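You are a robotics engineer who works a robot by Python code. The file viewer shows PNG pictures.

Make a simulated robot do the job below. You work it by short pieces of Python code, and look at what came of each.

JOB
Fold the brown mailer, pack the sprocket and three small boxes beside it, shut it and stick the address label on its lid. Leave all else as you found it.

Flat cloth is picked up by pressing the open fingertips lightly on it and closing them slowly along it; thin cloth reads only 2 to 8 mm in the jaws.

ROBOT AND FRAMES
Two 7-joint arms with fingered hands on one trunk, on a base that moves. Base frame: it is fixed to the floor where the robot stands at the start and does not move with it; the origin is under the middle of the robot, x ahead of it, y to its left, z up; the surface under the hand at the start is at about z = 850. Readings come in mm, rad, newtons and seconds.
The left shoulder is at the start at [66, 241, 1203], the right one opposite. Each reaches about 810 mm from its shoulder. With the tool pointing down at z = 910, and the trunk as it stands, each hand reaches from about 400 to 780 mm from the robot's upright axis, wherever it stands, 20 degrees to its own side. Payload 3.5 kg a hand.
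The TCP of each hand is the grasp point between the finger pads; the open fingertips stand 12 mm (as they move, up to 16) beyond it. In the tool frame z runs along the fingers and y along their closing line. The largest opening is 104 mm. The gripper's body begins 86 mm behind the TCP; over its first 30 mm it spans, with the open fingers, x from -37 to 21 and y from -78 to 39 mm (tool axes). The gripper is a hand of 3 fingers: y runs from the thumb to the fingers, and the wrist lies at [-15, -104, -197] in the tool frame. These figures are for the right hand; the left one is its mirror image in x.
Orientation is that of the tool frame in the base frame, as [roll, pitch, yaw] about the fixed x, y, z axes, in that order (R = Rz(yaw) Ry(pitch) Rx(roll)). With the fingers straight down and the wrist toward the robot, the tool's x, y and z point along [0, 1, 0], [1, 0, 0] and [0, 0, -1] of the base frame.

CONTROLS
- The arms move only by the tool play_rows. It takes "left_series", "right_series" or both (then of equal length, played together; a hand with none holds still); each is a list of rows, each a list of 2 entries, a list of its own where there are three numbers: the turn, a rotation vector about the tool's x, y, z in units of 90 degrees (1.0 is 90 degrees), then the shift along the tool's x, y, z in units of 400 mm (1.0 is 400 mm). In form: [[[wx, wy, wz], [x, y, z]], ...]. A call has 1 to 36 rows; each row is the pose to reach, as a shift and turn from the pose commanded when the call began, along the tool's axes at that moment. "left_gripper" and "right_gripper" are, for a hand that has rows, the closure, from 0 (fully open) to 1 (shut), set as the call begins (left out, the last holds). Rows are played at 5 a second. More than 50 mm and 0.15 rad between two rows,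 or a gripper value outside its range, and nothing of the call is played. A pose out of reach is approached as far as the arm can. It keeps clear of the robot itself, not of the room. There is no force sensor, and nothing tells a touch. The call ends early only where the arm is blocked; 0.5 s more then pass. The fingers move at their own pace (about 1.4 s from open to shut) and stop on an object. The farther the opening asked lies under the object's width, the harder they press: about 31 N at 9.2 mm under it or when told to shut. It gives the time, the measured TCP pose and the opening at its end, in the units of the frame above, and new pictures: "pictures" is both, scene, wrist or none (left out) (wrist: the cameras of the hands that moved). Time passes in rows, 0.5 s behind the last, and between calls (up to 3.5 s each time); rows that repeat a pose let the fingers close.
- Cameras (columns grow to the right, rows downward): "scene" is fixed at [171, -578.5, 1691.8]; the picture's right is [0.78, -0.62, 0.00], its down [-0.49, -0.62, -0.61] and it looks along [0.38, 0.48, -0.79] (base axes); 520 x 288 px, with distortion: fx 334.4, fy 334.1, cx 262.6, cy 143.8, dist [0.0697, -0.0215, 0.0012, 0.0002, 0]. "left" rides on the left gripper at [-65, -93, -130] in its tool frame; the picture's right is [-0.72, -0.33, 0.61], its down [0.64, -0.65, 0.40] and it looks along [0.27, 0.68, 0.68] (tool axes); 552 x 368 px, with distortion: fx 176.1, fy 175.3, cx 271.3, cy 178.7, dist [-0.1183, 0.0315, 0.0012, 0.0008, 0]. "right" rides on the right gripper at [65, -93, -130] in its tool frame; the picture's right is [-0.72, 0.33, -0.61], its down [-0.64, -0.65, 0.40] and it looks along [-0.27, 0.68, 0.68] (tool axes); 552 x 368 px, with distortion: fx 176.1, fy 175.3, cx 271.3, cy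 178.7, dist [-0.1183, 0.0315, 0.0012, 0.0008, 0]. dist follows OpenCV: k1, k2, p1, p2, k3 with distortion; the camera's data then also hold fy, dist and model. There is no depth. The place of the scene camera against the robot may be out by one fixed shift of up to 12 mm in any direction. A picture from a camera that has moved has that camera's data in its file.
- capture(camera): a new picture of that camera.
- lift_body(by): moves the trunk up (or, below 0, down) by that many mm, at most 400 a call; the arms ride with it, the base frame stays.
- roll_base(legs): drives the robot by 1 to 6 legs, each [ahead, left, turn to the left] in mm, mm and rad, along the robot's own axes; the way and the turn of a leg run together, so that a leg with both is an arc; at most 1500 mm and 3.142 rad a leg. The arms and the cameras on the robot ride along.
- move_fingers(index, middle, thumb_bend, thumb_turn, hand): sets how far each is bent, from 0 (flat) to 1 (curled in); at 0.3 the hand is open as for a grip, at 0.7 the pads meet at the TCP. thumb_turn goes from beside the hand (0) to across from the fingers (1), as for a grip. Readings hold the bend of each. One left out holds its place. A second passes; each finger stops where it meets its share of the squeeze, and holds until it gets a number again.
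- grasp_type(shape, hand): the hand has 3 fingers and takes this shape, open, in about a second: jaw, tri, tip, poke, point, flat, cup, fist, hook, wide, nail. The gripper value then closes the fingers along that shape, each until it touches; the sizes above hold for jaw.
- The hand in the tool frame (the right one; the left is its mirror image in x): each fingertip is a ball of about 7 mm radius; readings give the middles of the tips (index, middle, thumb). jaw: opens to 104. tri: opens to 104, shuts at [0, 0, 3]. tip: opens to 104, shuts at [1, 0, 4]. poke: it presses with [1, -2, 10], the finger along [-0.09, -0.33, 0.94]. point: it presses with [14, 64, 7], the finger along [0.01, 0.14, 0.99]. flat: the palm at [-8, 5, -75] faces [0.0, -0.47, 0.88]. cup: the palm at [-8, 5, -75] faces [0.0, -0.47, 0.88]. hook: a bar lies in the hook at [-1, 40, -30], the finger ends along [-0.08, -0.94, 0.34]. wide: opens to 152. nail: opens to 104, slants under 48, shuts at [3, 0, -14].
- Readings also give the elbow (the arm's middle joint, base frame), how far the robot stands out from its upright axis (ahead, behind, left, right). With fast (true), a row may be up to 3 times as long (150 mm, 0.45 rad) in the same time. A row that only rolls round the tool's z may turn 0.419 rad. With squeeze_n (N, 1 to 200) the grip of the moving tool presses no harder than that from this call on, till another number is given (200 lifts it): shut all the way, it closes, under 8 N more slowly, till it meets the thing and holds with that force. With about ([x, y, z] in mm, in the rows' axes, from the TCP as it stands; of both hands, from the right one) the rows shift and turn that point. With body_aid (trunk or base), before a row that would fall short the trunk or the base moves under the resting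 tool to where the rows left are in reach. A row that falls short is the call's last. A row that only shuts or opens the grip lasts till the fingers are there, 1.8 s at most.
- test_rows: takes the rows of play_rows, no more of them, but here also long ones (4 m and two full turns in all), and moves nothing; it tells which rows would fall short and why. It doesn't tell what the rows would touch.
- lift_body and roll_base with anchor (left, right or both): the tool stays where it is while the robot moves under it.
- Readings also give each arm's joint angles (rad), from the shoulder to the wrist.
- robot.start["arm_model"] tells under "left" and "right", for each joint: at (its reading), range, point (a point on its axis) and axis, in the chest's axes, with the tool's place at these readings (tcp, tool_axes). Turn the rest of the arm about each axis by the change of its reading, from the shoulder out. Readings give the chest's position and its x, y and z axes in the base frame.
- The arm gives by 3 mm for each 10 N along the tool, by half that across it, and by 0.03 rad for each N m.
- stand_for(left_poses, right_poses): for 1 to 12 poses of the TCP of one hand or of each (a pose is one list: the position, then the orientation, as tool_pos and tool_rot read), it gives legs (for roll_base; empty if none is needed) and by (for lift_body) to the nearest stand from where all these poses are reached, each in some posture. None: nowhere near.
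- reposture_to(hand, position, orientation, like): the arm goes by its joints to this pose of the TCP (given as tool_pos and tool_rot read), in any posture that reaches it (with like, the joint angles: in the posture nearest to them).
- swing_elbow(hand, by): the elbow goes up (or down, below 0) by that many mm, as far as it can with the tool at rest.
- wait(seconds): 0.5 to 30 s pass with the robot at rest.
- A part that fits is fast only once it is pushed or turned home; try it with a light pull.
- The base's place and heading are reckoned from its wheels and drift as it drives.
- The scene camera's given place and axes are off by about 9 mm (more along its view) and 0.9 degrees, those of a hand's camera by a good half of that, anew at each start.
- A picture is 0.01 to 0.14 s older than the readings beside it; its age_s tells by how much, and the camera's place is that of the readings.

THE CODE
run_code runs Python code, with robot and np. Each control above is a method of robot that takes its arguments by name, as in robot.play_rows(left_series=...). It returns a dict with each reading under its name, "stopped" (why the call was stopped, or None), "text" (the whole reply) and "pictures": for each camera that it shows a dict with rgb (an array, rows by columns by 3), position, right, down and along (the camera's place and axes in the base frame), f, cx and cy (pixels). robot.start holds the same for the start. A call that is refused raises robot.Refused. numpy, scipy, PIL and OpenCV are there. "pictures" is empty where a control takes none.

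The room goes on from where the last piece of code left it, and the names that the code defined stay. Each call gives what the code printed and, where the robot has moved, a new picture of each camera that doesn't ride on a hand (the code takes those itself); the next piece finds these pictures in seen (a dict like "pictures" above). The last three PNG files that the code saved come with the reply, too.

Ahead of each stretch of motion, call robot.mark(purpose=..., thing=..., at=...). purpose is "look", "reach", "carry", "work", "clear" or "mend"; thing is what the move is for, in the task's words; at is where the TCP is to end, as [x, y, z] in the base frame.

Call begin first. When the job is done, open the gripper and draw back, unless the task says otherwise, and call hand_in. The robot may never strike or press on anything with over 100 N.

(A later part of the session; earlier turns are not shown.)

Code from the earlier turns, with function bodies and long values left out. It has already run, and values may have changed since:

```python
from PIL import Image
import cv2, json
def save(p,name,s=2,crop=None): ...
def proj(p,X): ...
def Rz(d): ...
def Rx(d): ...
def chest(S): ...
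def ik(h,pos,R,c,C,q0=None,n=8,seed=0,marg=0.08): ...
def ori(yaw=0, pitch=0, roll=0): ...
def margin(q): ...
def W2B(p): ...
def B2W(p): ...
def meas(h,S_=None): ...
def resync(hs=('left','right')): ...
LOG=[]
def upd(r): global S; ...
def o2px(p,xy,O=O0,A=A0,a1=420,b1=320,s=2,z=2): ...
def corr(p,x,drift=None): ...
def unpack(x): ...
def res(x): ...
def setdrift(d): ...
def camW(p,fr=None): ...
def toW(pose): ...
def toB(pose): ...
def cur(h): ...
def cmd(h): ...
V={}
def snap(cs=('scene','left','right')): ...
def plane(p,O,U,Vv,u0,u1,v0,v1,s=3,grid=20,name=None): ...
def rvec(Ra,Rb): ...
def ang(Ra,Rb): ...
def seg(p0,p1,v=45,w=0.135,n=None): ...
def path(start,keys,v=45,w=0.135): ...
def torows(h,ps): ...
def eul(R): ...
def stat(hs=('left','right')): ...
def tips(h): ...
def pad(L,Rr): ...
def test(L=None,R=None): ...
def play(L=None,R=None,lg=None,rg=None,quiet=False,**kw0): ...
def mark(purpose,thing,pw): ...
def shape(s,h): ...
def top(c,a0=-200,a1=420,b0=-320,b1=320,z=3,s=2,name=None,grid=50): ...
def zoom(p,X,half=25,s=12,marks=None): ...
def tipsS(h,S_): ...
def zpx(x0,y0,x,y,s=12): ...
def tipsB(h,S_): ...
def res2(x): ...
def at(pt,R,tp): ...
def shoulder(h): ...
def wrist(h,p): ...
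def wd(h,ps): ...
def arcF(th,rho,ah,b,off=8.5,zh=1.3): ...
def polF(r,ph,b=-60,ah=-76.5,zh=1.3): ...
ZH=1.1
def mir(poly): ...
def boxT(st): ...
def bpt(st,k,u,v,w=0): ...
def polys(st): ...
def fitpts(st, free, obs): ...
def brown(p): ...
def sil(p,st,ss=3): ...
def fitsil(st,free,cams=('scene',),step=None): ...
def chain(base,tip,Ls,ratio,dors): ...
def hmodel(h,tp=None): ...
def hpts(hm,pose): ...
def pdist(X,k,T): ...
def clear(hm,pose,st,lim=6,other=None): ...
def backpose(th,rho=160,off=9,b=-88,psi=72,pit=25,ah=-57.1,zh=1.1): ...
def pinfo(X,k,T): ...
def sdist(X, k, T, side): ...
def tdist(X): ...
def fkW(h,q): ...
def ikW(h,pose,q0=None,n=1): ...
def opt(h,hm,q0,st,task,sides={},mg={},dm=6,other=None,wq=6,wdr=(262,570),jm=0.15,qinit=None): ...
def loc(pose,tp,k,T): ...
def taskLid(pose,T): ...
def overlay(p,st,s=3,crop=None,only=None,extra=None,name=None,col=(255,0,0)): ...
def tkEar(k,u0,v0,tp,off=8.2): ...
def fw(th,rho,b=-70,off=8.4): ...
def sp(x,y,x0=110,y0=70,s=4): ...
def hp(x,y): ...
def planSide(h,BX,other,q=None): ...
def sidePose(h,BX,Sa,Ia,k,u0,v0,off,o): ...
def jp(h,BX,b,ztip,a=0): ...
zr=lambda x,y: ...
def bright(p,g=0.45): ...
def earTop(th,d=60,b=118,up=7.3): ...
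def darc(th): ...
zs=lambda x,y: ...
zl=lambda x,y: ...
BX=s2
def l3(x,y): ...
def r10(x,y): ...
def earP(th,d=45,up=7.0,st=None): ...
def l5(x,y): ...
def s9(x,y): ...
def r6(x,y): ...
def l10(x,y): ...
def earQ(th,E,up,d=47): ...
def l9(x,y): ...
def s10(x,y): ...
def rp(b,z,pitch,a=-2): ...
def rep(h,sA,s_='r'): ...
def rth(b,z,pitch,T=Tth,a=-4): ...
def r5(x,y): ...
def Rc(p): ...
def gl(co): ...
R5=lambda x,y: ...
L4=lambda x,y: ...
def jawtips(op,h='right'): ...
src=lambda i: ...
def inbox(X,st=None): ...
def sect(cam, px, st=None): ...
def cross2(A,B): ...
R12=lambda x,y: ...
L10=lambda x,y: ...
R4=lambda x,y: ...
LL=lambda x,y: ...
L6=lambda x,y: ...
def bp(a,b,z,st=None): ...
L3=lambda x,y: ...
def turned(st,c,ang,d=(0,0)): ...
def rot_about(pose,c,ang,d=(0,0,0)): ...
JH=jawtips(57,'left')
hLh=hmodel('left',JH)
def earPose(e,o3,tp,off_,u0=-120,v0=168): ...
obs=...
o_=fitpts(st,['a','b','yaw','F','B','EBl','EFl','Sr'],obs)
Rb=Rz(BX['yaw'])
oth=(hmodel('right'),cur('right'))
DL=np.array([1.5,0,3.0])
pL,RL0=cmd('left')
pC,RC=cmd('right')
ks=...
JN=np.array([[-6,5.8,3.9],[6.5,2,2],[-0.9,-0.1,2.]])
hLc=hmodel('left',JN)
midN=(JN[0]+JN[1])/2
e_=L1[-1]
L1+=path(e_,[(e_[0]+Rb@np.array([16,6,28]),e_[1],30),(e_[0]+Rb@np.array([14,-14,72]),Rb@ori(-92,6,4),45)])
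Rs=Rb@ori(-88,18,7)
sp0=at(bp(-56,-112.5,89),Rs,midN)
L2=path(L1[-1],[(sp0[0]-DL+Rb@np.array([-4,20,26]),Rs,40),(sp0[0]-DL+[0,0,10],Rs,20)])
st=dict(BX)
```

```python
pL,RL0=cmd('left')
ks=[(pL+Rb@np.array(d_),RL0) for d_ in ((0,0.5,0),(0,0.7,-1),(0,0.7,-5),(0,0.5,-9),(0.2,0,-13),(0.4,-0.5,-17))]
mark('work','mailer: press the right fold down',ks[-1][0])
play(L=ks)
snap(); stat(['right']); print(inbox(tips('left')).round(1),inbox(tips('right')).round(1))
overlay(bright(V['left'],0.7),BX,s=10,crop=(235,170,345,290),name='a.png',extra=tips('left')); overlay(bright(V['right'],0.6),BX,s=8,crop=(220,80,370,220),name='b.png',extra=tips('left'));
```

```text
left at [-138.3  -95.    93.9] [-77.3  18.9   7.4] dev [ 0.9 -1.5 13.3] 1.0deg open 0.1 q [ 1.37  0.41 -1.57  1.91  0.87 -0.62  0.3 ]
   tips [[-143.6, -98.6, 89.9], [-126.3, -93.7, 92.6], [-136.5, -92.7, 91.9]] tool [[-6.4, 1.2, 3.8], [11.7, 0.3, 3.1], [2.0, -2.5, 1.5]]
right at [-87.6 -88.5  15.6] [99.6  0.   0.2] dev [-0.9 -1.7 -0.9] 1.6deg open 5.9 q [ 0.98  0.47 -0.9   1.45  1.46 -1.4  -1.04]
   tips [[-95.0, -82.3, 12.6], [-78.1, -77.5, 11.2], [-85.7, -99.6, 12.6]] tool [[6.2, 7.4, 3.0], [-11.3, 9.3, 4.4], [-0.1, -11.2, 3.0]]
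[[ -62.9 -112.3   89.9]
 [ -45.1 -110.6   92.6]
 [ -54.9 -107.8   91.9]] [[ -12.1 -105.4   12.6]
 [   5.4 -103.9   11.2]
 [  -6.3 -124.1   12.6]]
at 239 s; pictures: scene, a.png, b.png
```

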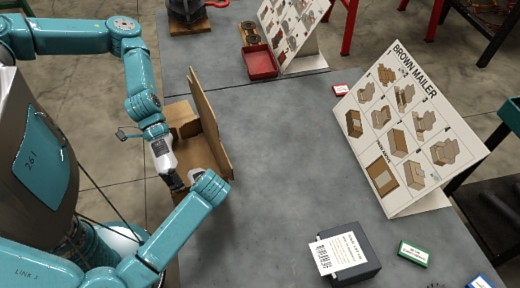

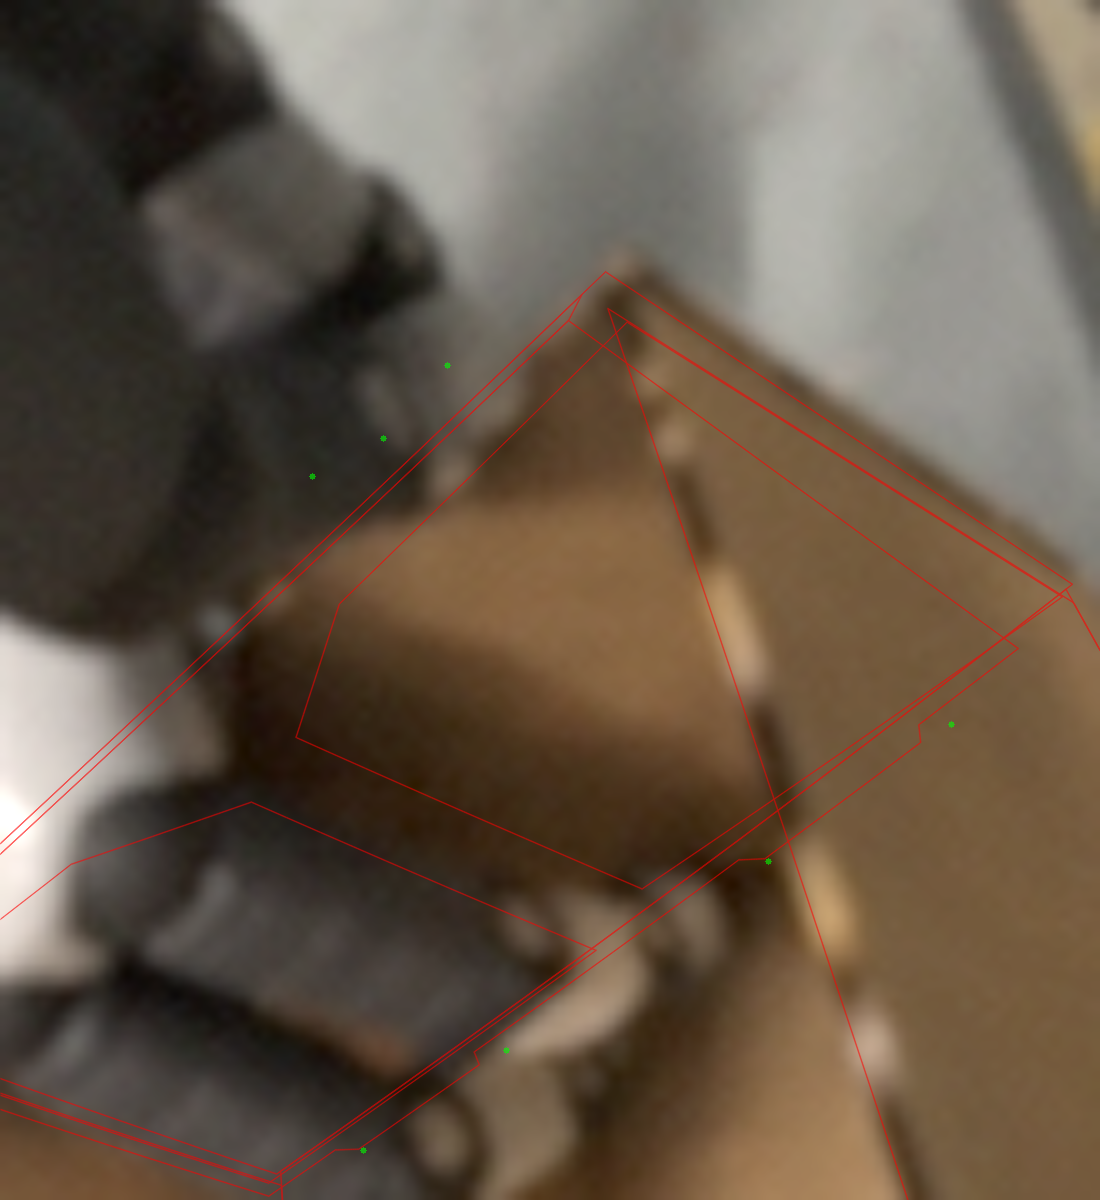

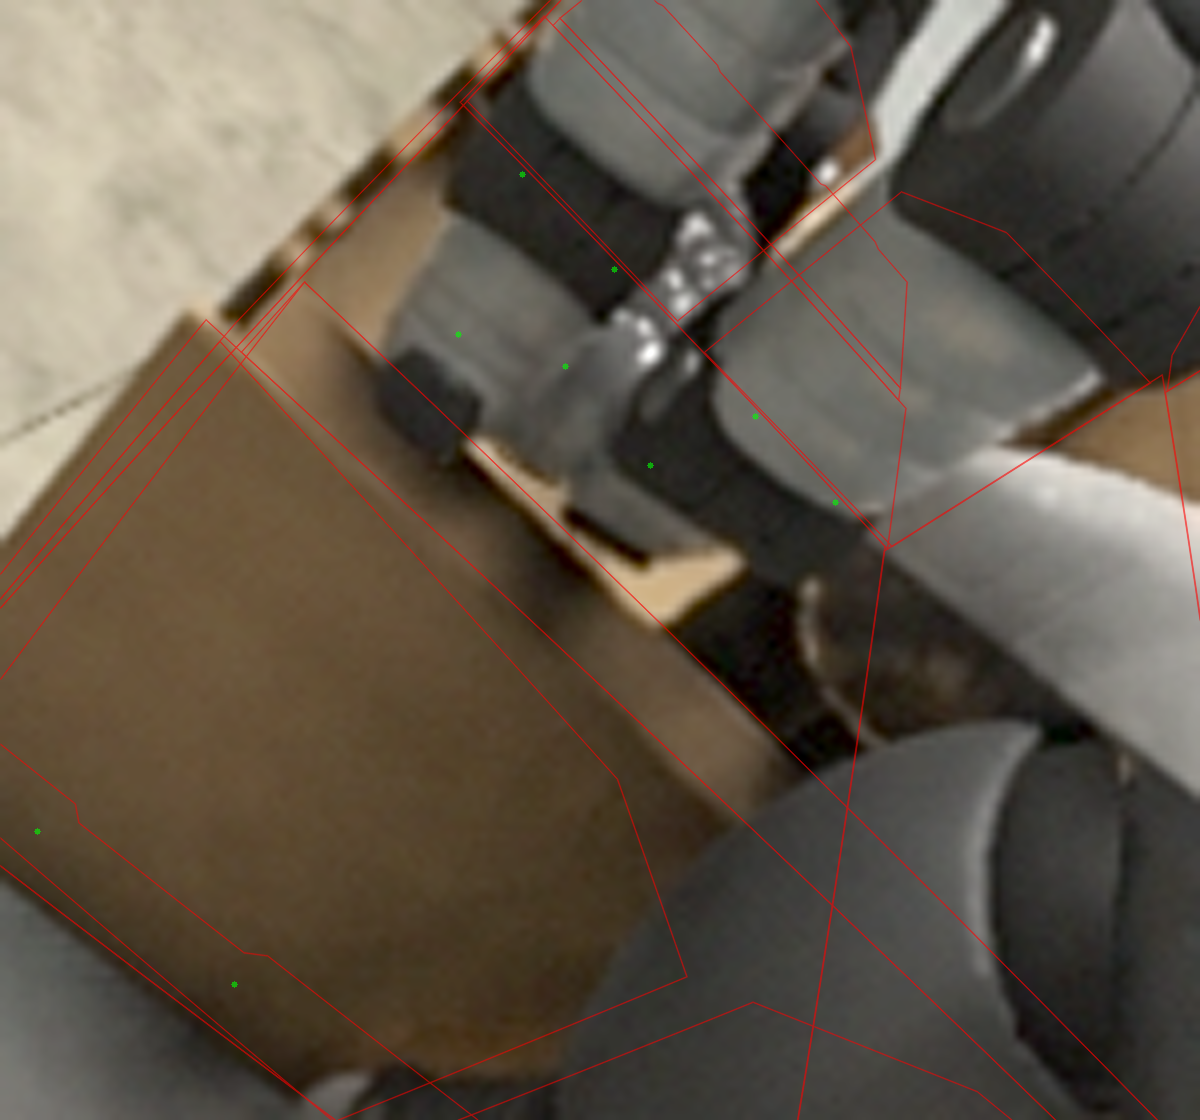

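```python
pC,RC=cmd('right')
ks=[(pC+[0,0,z_],RC) for z_ in (0.5,2,5,8,11)]
mark('clear','brown mailer right side wall',ks[-1][0])
play(R=ks,rg=0.72)
snap(); stat(['left']); print(inbox(tips('left')).round(1),inbox(tips('right')).round(1))
overlay(bright(V['left'],0.55),BX,s=10,crop=(235,180,345,300),name='a.png',extra=tips('left')); overlay(bright(V['right'],0.6),BX,s=8,crop=(220,80,370,220),name='b.png',extra=tips('left'));
save(V['scene'],'c.png',s=10,crop=(140,120,250,220))
```

```text
right at [-89.1 -91.   22.6] [99.8 -0.   0.5] dev [-2.3 -4.2 -4.9] 1.7deg open 29.6 q [ 0.99  0.47 -0.9   1.47  1.47 -1.42 -1.02]
   tips [[-99.3, -70.2, 18.1], [-81.5, -67.2, 18.6], [-85.1, -113.4, 19.3]] tool [[6.5, 22.3, 4.5], [-11.5, 22.2, 3.9], [-0.1, -22.7, 3.3]]
left at [-137.8  -95.4   93.4] [-77.1  19.1   7.3] dev [ 1.4 -1.8 12.8] 1.2deg open 0.1 q [ 1.37  0.41 -1.57  1.91  0.87 -0.62  0.3 ]
   tips [[-142.4, -99.5, 90.4], [-126.6, -94.2, 93.1], [-137.2, -91.5, 90.0]] tool [[-5.7, 2.1, 3.1], [11.1, 0.7, 2.1], [1.0, -4.6, 2.2]]
[[ -61.9 -113.3   90.4]
 [ -45.4 -111.1   93.1]
 [ -55.3 -106.5   90. ]] [[ -14.1  -92.7   18.1]
 [   3.9  -93.1   18.6]
 [  -8.3 -137.8   19.3]]
at 242 s; pictures: scene, a.png, b.png, c.png
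```

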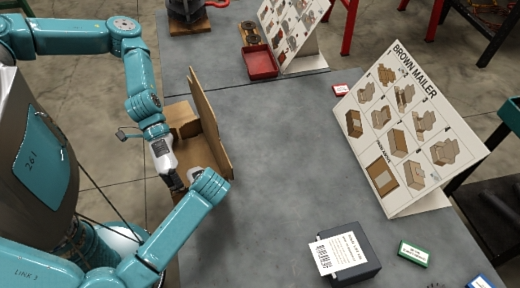

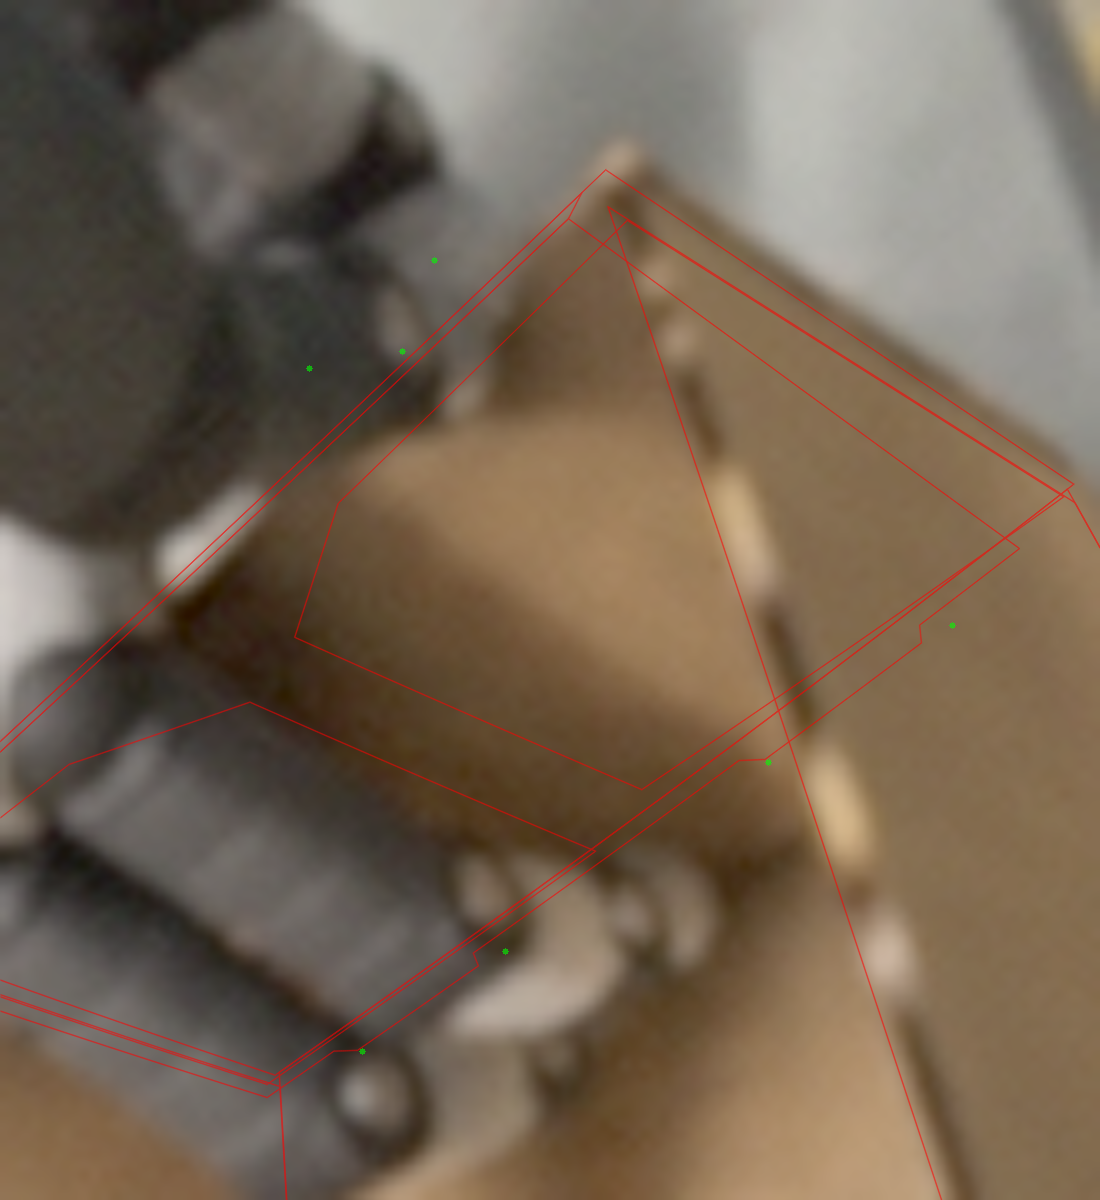

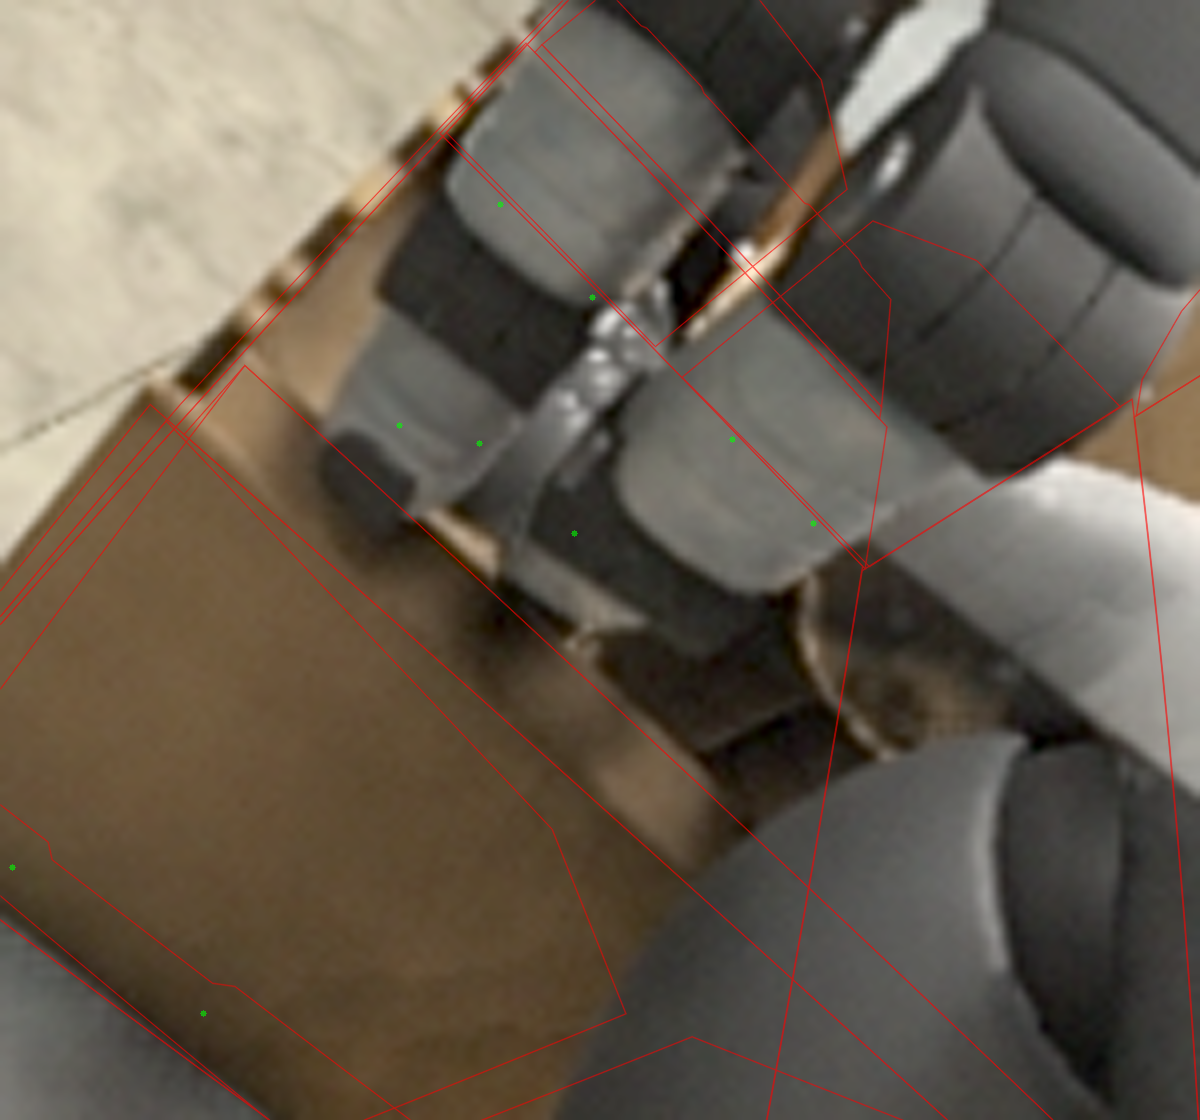

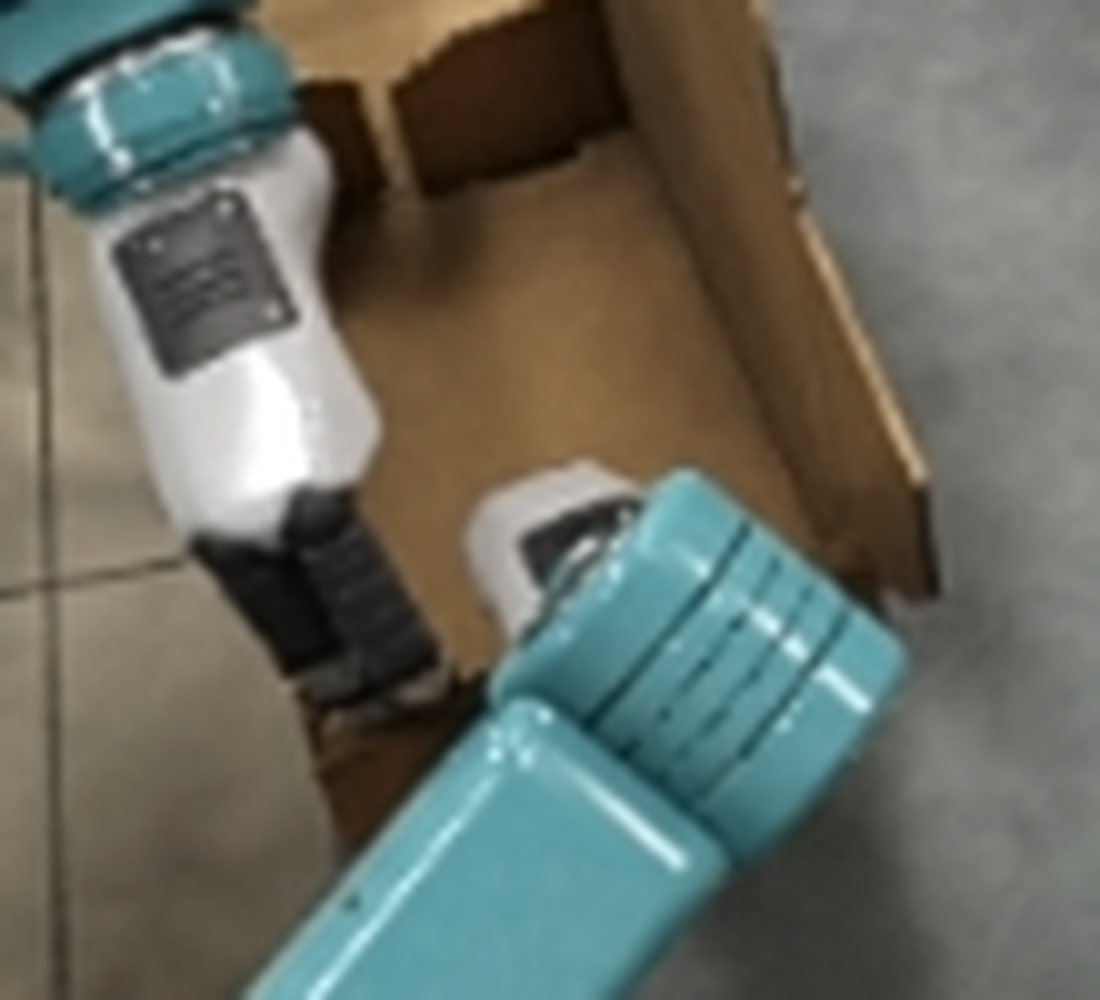

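```python
print([(i,round(l_[1]['clock'],1)) for i,l_ in enumerate(LOG) if i>len(LOG)-30])
def rectif(p,st,u0,u1,v0,v1,s=8,z=2.3,g=None):
    uu,vv=np.meshgrid(np.arange(u0,u1,1/s),np.arange(v0,v1,1/s)); R_,t_=boxT(st)['base']
    X=np.stack([uu,vv,np.full_like(uu,z-ZH)],-1).reshape(-1,3)@R_.T+t_
    px=proj(p,X).reshape(*uu.shape,2).astype(np.float32)
    return cv2.remap(p['rgb'],px[...,0],px[...,1],cv2.INTER_CUBIC)
```

```text
[(71, 183.4), (72, 183.4), (73, 184.9), (74, 186.9), (75, 189.3), (76, 191.1), (77, 193.4), (78, 194.8), (79, 196.8), (80, 198.8), (81, 201.5), (82, 203.1), (83, 207.4), (84, 210.1), (85, 212.8), (86, 213.8), (87, 216.3), (88, 217.6), (89, 219.3), (90, 220.9), (91, 223.7), (92, 225.6), (93, 228.1), (94, 232.7), (95, 235.8), (96, 237.5), (97, 237.5), (98, 239.3), (99, 241.8)]
at 242 s; pictures: none, as the robot has not moved
```

```python
sts={83:dict(a=-66.8,b=34.7,yaw=-9.2),85:dict(a=-107.0,b=22.7,yaw=9.8),91:dict(a=-107.5,b=23.6,yaw=12.7),93:dict(a=-105.1,b=23.9,yaw=11.45)}
ims=[]
for i,s_ in sts.items():
    st=dict(BX); st.update(s_); im=rectif(LOG[i][3]['left'],st,-90,90,100,295,s=4).astype(float)
    g=im.mean(2); hp_=g-cv2.GaussianBlur(g,(0,0),14); ims.append(np.clip(128+hp_*14,0,255))
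    prof=hp_[:,(90-50)*4:(90+40)*4].mean(1); vv=np.arange(100,295,0.25); m_=(vv>190)&(vv<212)
    print(i,np.round(prof[m_][::2],1).tolist())
im=np.vstack([np.hstack(ims[:2]),np.hstack(ims[2:])]).astype(np.uint8); im=cv2.cvtColor(im,cv2.COLOR_GRAY2RGB)
for oy in (0,780):
    for ox in (0,720):
        for v_ in (118,197,205,280,283): cv2.line(im,(ox,oy+int((v_-100)*4)),(ox+25,oy+int((v_-100)*4)),(255,0,0),1)
Image.fromarray(im).save('a.png')
```

```text
83 [0.7, 0.7, 0.6, 0.5, 0.4, 0.2, -0.0, -0.2, -0.8, -1.7, -2.8, -3.5, -3.1, -1.8, -0.1, 1.2, 1.8, 1.9, 1.0, -0.5, -2.2, -4.0, -5.6, -6.0, -4.8, -3.1, -1.9, -1.2, -0.8, -0.5, 0.1, 0.3, 0.4, 0.6, 0.9, 1.3, 1.5, 1.9, 2.2, 2.4, 2.4, 2.1, 1.9, 1.6]
85 [1.2, 0.9, 0.8, 0.6, 0.4, 0.0, -0.2, -0.4, -1.3, -2.5, -3.6, -3.9, -2.8, -1.4, 0.2, 1.5, 2.0, 1.9, 0.7, -0.8, -2.6, -4.3, -5.9, -5.6, -4.0, -2.4, -1.7, -1.2, -0.7, -0.3, -0.1, 0.3, 0.6, 0.7, 0.9, 1.1, 1.3, 1.6, 1.9, 2.0, 2.0, 1.7, 1.3, 1.1]
91 [9.8, 10.4, 10.2, 9.5, 8.4, 7.2, 5.9, 4.6, 3.4, 2.4, 1.2, -0.0, -1.1, -1.8, -2.3, -2.3, -1.9, -1.0, -0.1, 0.7, 0.9, 0.6, -0.2, -1.4, -2.6, -3.5, -4.0, -4.0, -3.7, -3.1, -2.2, -1.4, -0.8, -0.3, 0.0, 0.4, 0.7, 0.9, 1.2, 1.3, 1.6, 1.9, 2.0, 2.0]
93 [1.4, 1.1, 0.9, 0.8, 0.6, 0.3, 0.1, -0.0, -0.3, -1.0, -1.8, -2.6, -3.0, -2.7, -1.9, -0.7, 0.5, 1.4, 1.6, 1.0, -0.2, -1.9, -3.7, -4.8, -5.2, -4.7, -3.5, -2.5, -1.8, -1.1, -0.7, -0.4, -0.1, 0.1, 0.2, 0.6, 0.9, 1.0, 1.4, 1.7, 1.9, 2.1, 1.8, 1.5]
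at 242 s; pictures: a.png
```

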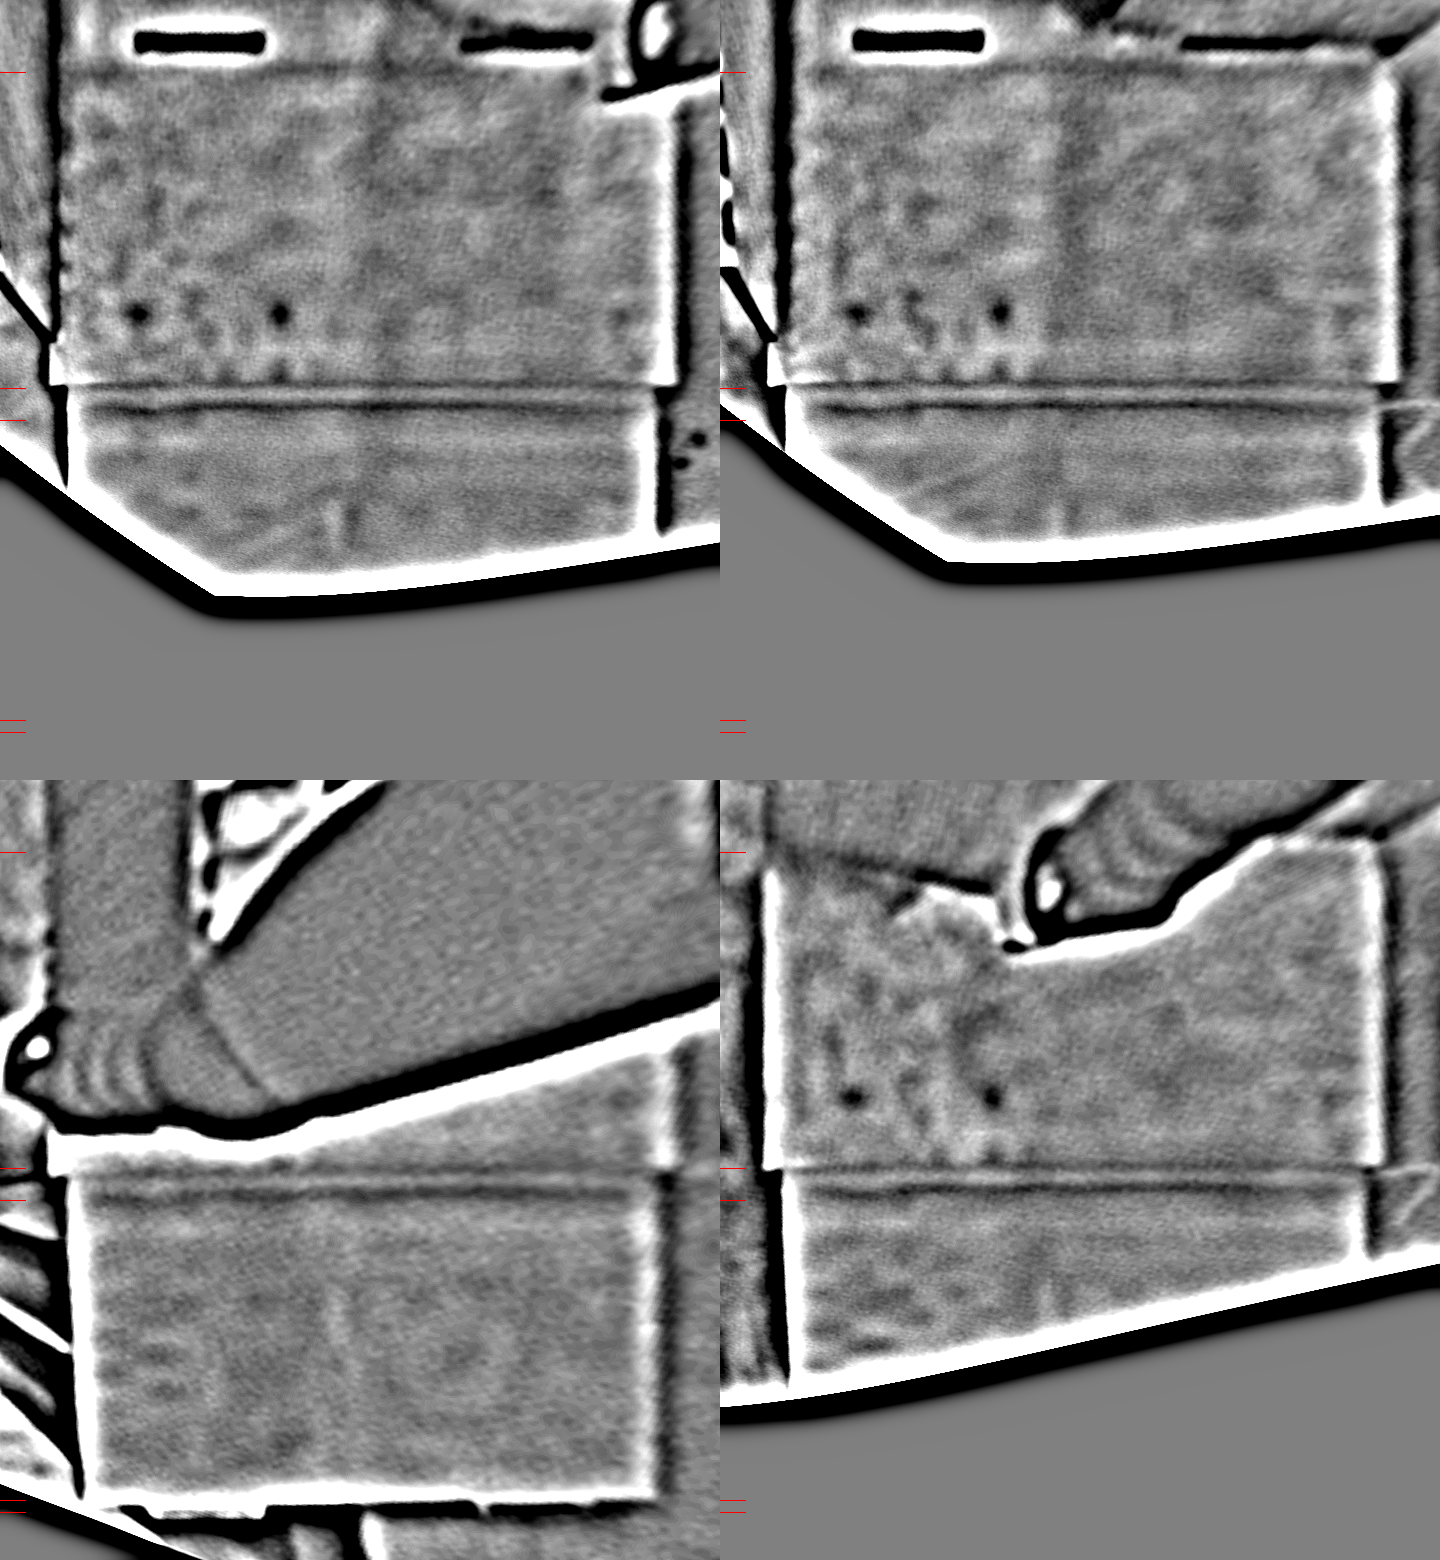

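```python
pC,RC=cmd('right'); pL,RL0=cmd('left')
bs=[3,6,7.2,8.2,9,9.7,10.3,10.8,11.2]
Rr=[(pC+Rb@np.array([0,-b_,-0.15*b_]),RC) for b_ in bs]
Lr=[(pL+Rb@np.array([0,min(1.5,0.5*(i+1)),-min(2,0.7*(i+1))]),RL0) for i in range(len(bs))]
mark('work','mailer: lock the right side wall tabs',Rr[-1][0])
play(L=Lr,R=Rr)
snap(); print(inbox(tips('left')).round(1),inbox(tips('right')).round(1))
overlay(bright(V['left'],0.55),BX,s=10,crop=(235,180,345,300),name='a.png',extra=tips('left')); overlay(bright(V['right'],0.6),BX,s=5,crop=(180,70,400,290),name='b.png',extra=tips('left'));
```

```text
left at [-137.4  -92.3   92.3] [-77.2  19.4   7.4] dev [ 2.  -0.2 13.7] 1.5deg open 0.1 q [ 1.36  0.42 -1.57  1.91  0.87 -0.61  0.3 ]
   tips [[-141.8, -97.5, 89.8], [-126.2, -91.1, 92.0], [-136.8, -88.4, 88.9]] tool [[-5.7, 3.3, 3.1], [11.1, 0.7, 2.1], [1.0, -4.6, 2.2]]
right at [ -86.7 -100.4   22.2] [99.7 -0.   0.5] dev [-2.1 -2.5 -3.6] 1.7deg open 29.5 q [ 0.99  0.49 -0.89  1.46  1.48 -1.43 -1.05]
   tips [[-96.9, -79.5, 17.7], [-79.2, -76.5, 18.2], [-82.8, -122.7, 18.9]] tool [[6.5, 22.3, 4.5], [-11.5, 22.2, 3.9], [-0.1, -22.7, 3.3]]
[[ -61.  -111.5   89.8]
 [ -44.4 -108.1   92. ]
 [ -54.4 -103.5   88.9]] [[ -13.5 -102.3   17.7]
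 [   4.5 -102.7   18.2]
 [  -7.8 -147.4   18.9]]
at 244 s; pictures: scene, a.png, b.png
```

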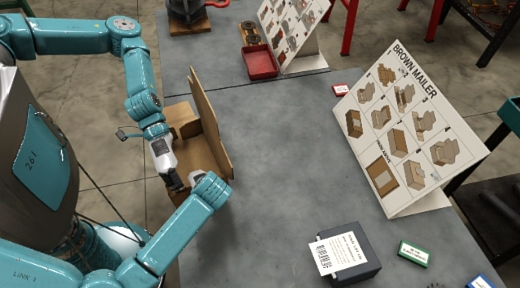

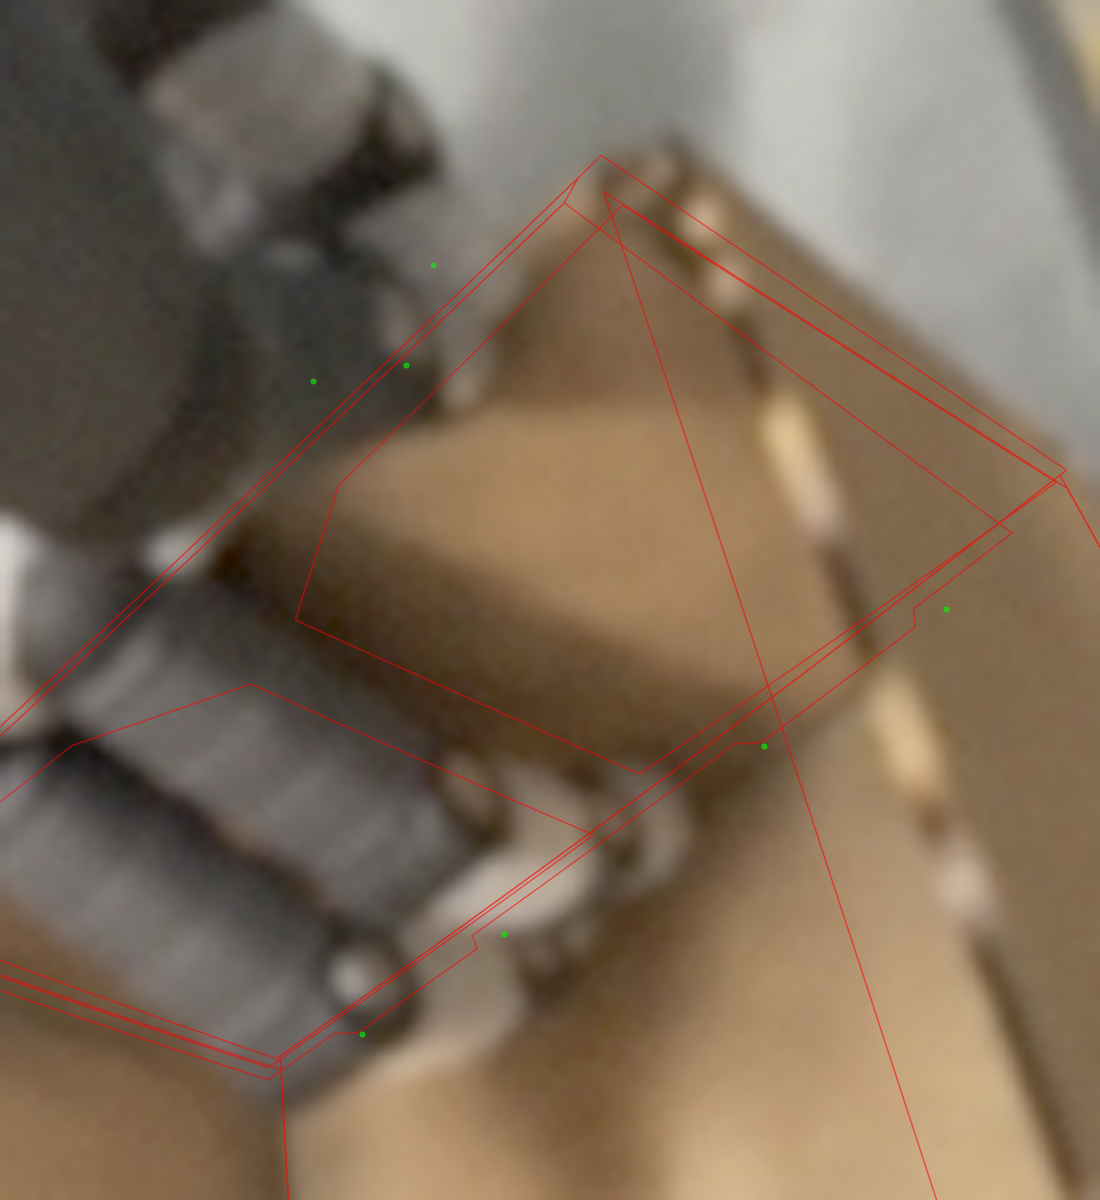

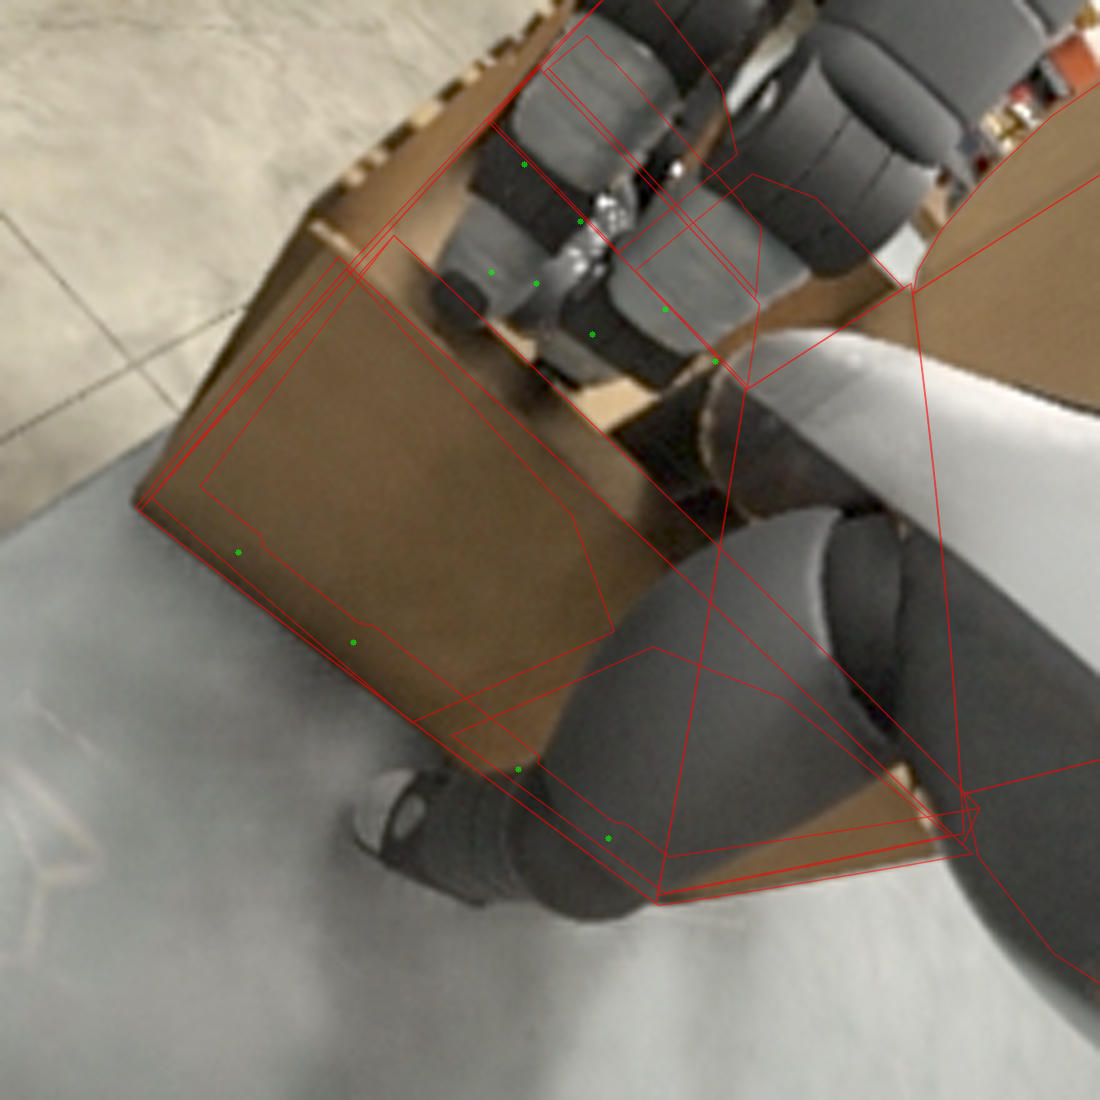

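```python
pC,RC=cmd('right')
Rr=[(pC+Rb@np.array([0,-b_,0]),RC) for b_ in (0.5,1.0,1.5)]
play(R=Rr)
snap(['left']); print(inbox(tips('right')).round(1)); overlay(bright(V['left'],0.55),BX,s=10,crop=(265,220,345,300),name='c.png')
Rr=[(pC+Rb@np.array([0,-b_,z_]),RC) for b_,z_ in ((0.5,0),(-1,0),(-3,0),(-6,1),(-10,3))]
mark('clear','brown mailer right side wall',Rr[-1][0])
play(R=Rr)
snap(); stat(['left']); print(inbox(tips('left')).round(1),inbox(tips('right')).round(1))
overlay(bright(V['left'],0.55),BX,s=10,crop=(235,180,345,300),name='a.png',extra=tips('left')); overlay(bright(V['right'],0.6),BX,s=5,crop=(180,70,400,290),name='b.png',extra=tips('left'));
```

```text
right at [ -85.6 -102.5   21. ] [99.8 -0.   0.5] dev [-1.3 -3.2 -4.8] 1.7deg open 28.8 q [ 0.99  0.49 -0.89  1.46  1.48 -1.43 -1.05]
   tips [[-95.9, -81.7, 16.5], [-78.1, -78.7, 17.0], [-81.7, -124.9, 17.7]] tool [[6.5, 22.3, 4.5], [-11.5, 22.2, 3.9], [-0.1, -22.7, 3.3]]
[[ -12.9 -104.6   16.5]
 [   5.1 -105.    17. ]
 [  -7.2 -149.7   17.7]]
right at [-87.8 -90.7  24.1] [99.7 -0.1  0.5] dev [-1.3 -2.7 -4.7] 1.8deg open 28.8 q [ 0.99  0.47 -0.9   1.46  1.47 -1.42 -1.02]
   tips [[-97.1, -71.5, 19.7], [-80.2, -67.9, 20.3], [-83.9, -113.0, 20.8]] tool [[5.9, 20.5, 4.4], [-11.4, 21.2, 3.7], [-0.1, -22.7, 3.3]]
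left at [-137.4  -92.3   92.3] [-77.2  19.4   7.4] dev [ 2.  -0.2 13.7] 1.5deg open 0.1 q [ 1.36  0.42 -1.57  1.91  0.87 -0.61  0.3 ]
   tips [[-141.8, -97.5, 89.8], [-126.2, -91.1, 92.0], [-136.8, -88.4, 88.9]] tool [[-5.7, 3.3, 3.1], [11.1, 0.7, 2.1], [1.0, -4.6, 2.2]]
[[ -61.  -111.5   89.8]
 [ -44.4 -108.1   92. ]
 [ -54.4 -103.5   88.9]] [[ -12.2  -94.4   19.7]
 [   5.1  -94.    20.3]
 [  -7.  -137.7   20.8]]
at 247 s; pictures: scene, c.png, a.png, b.png
```

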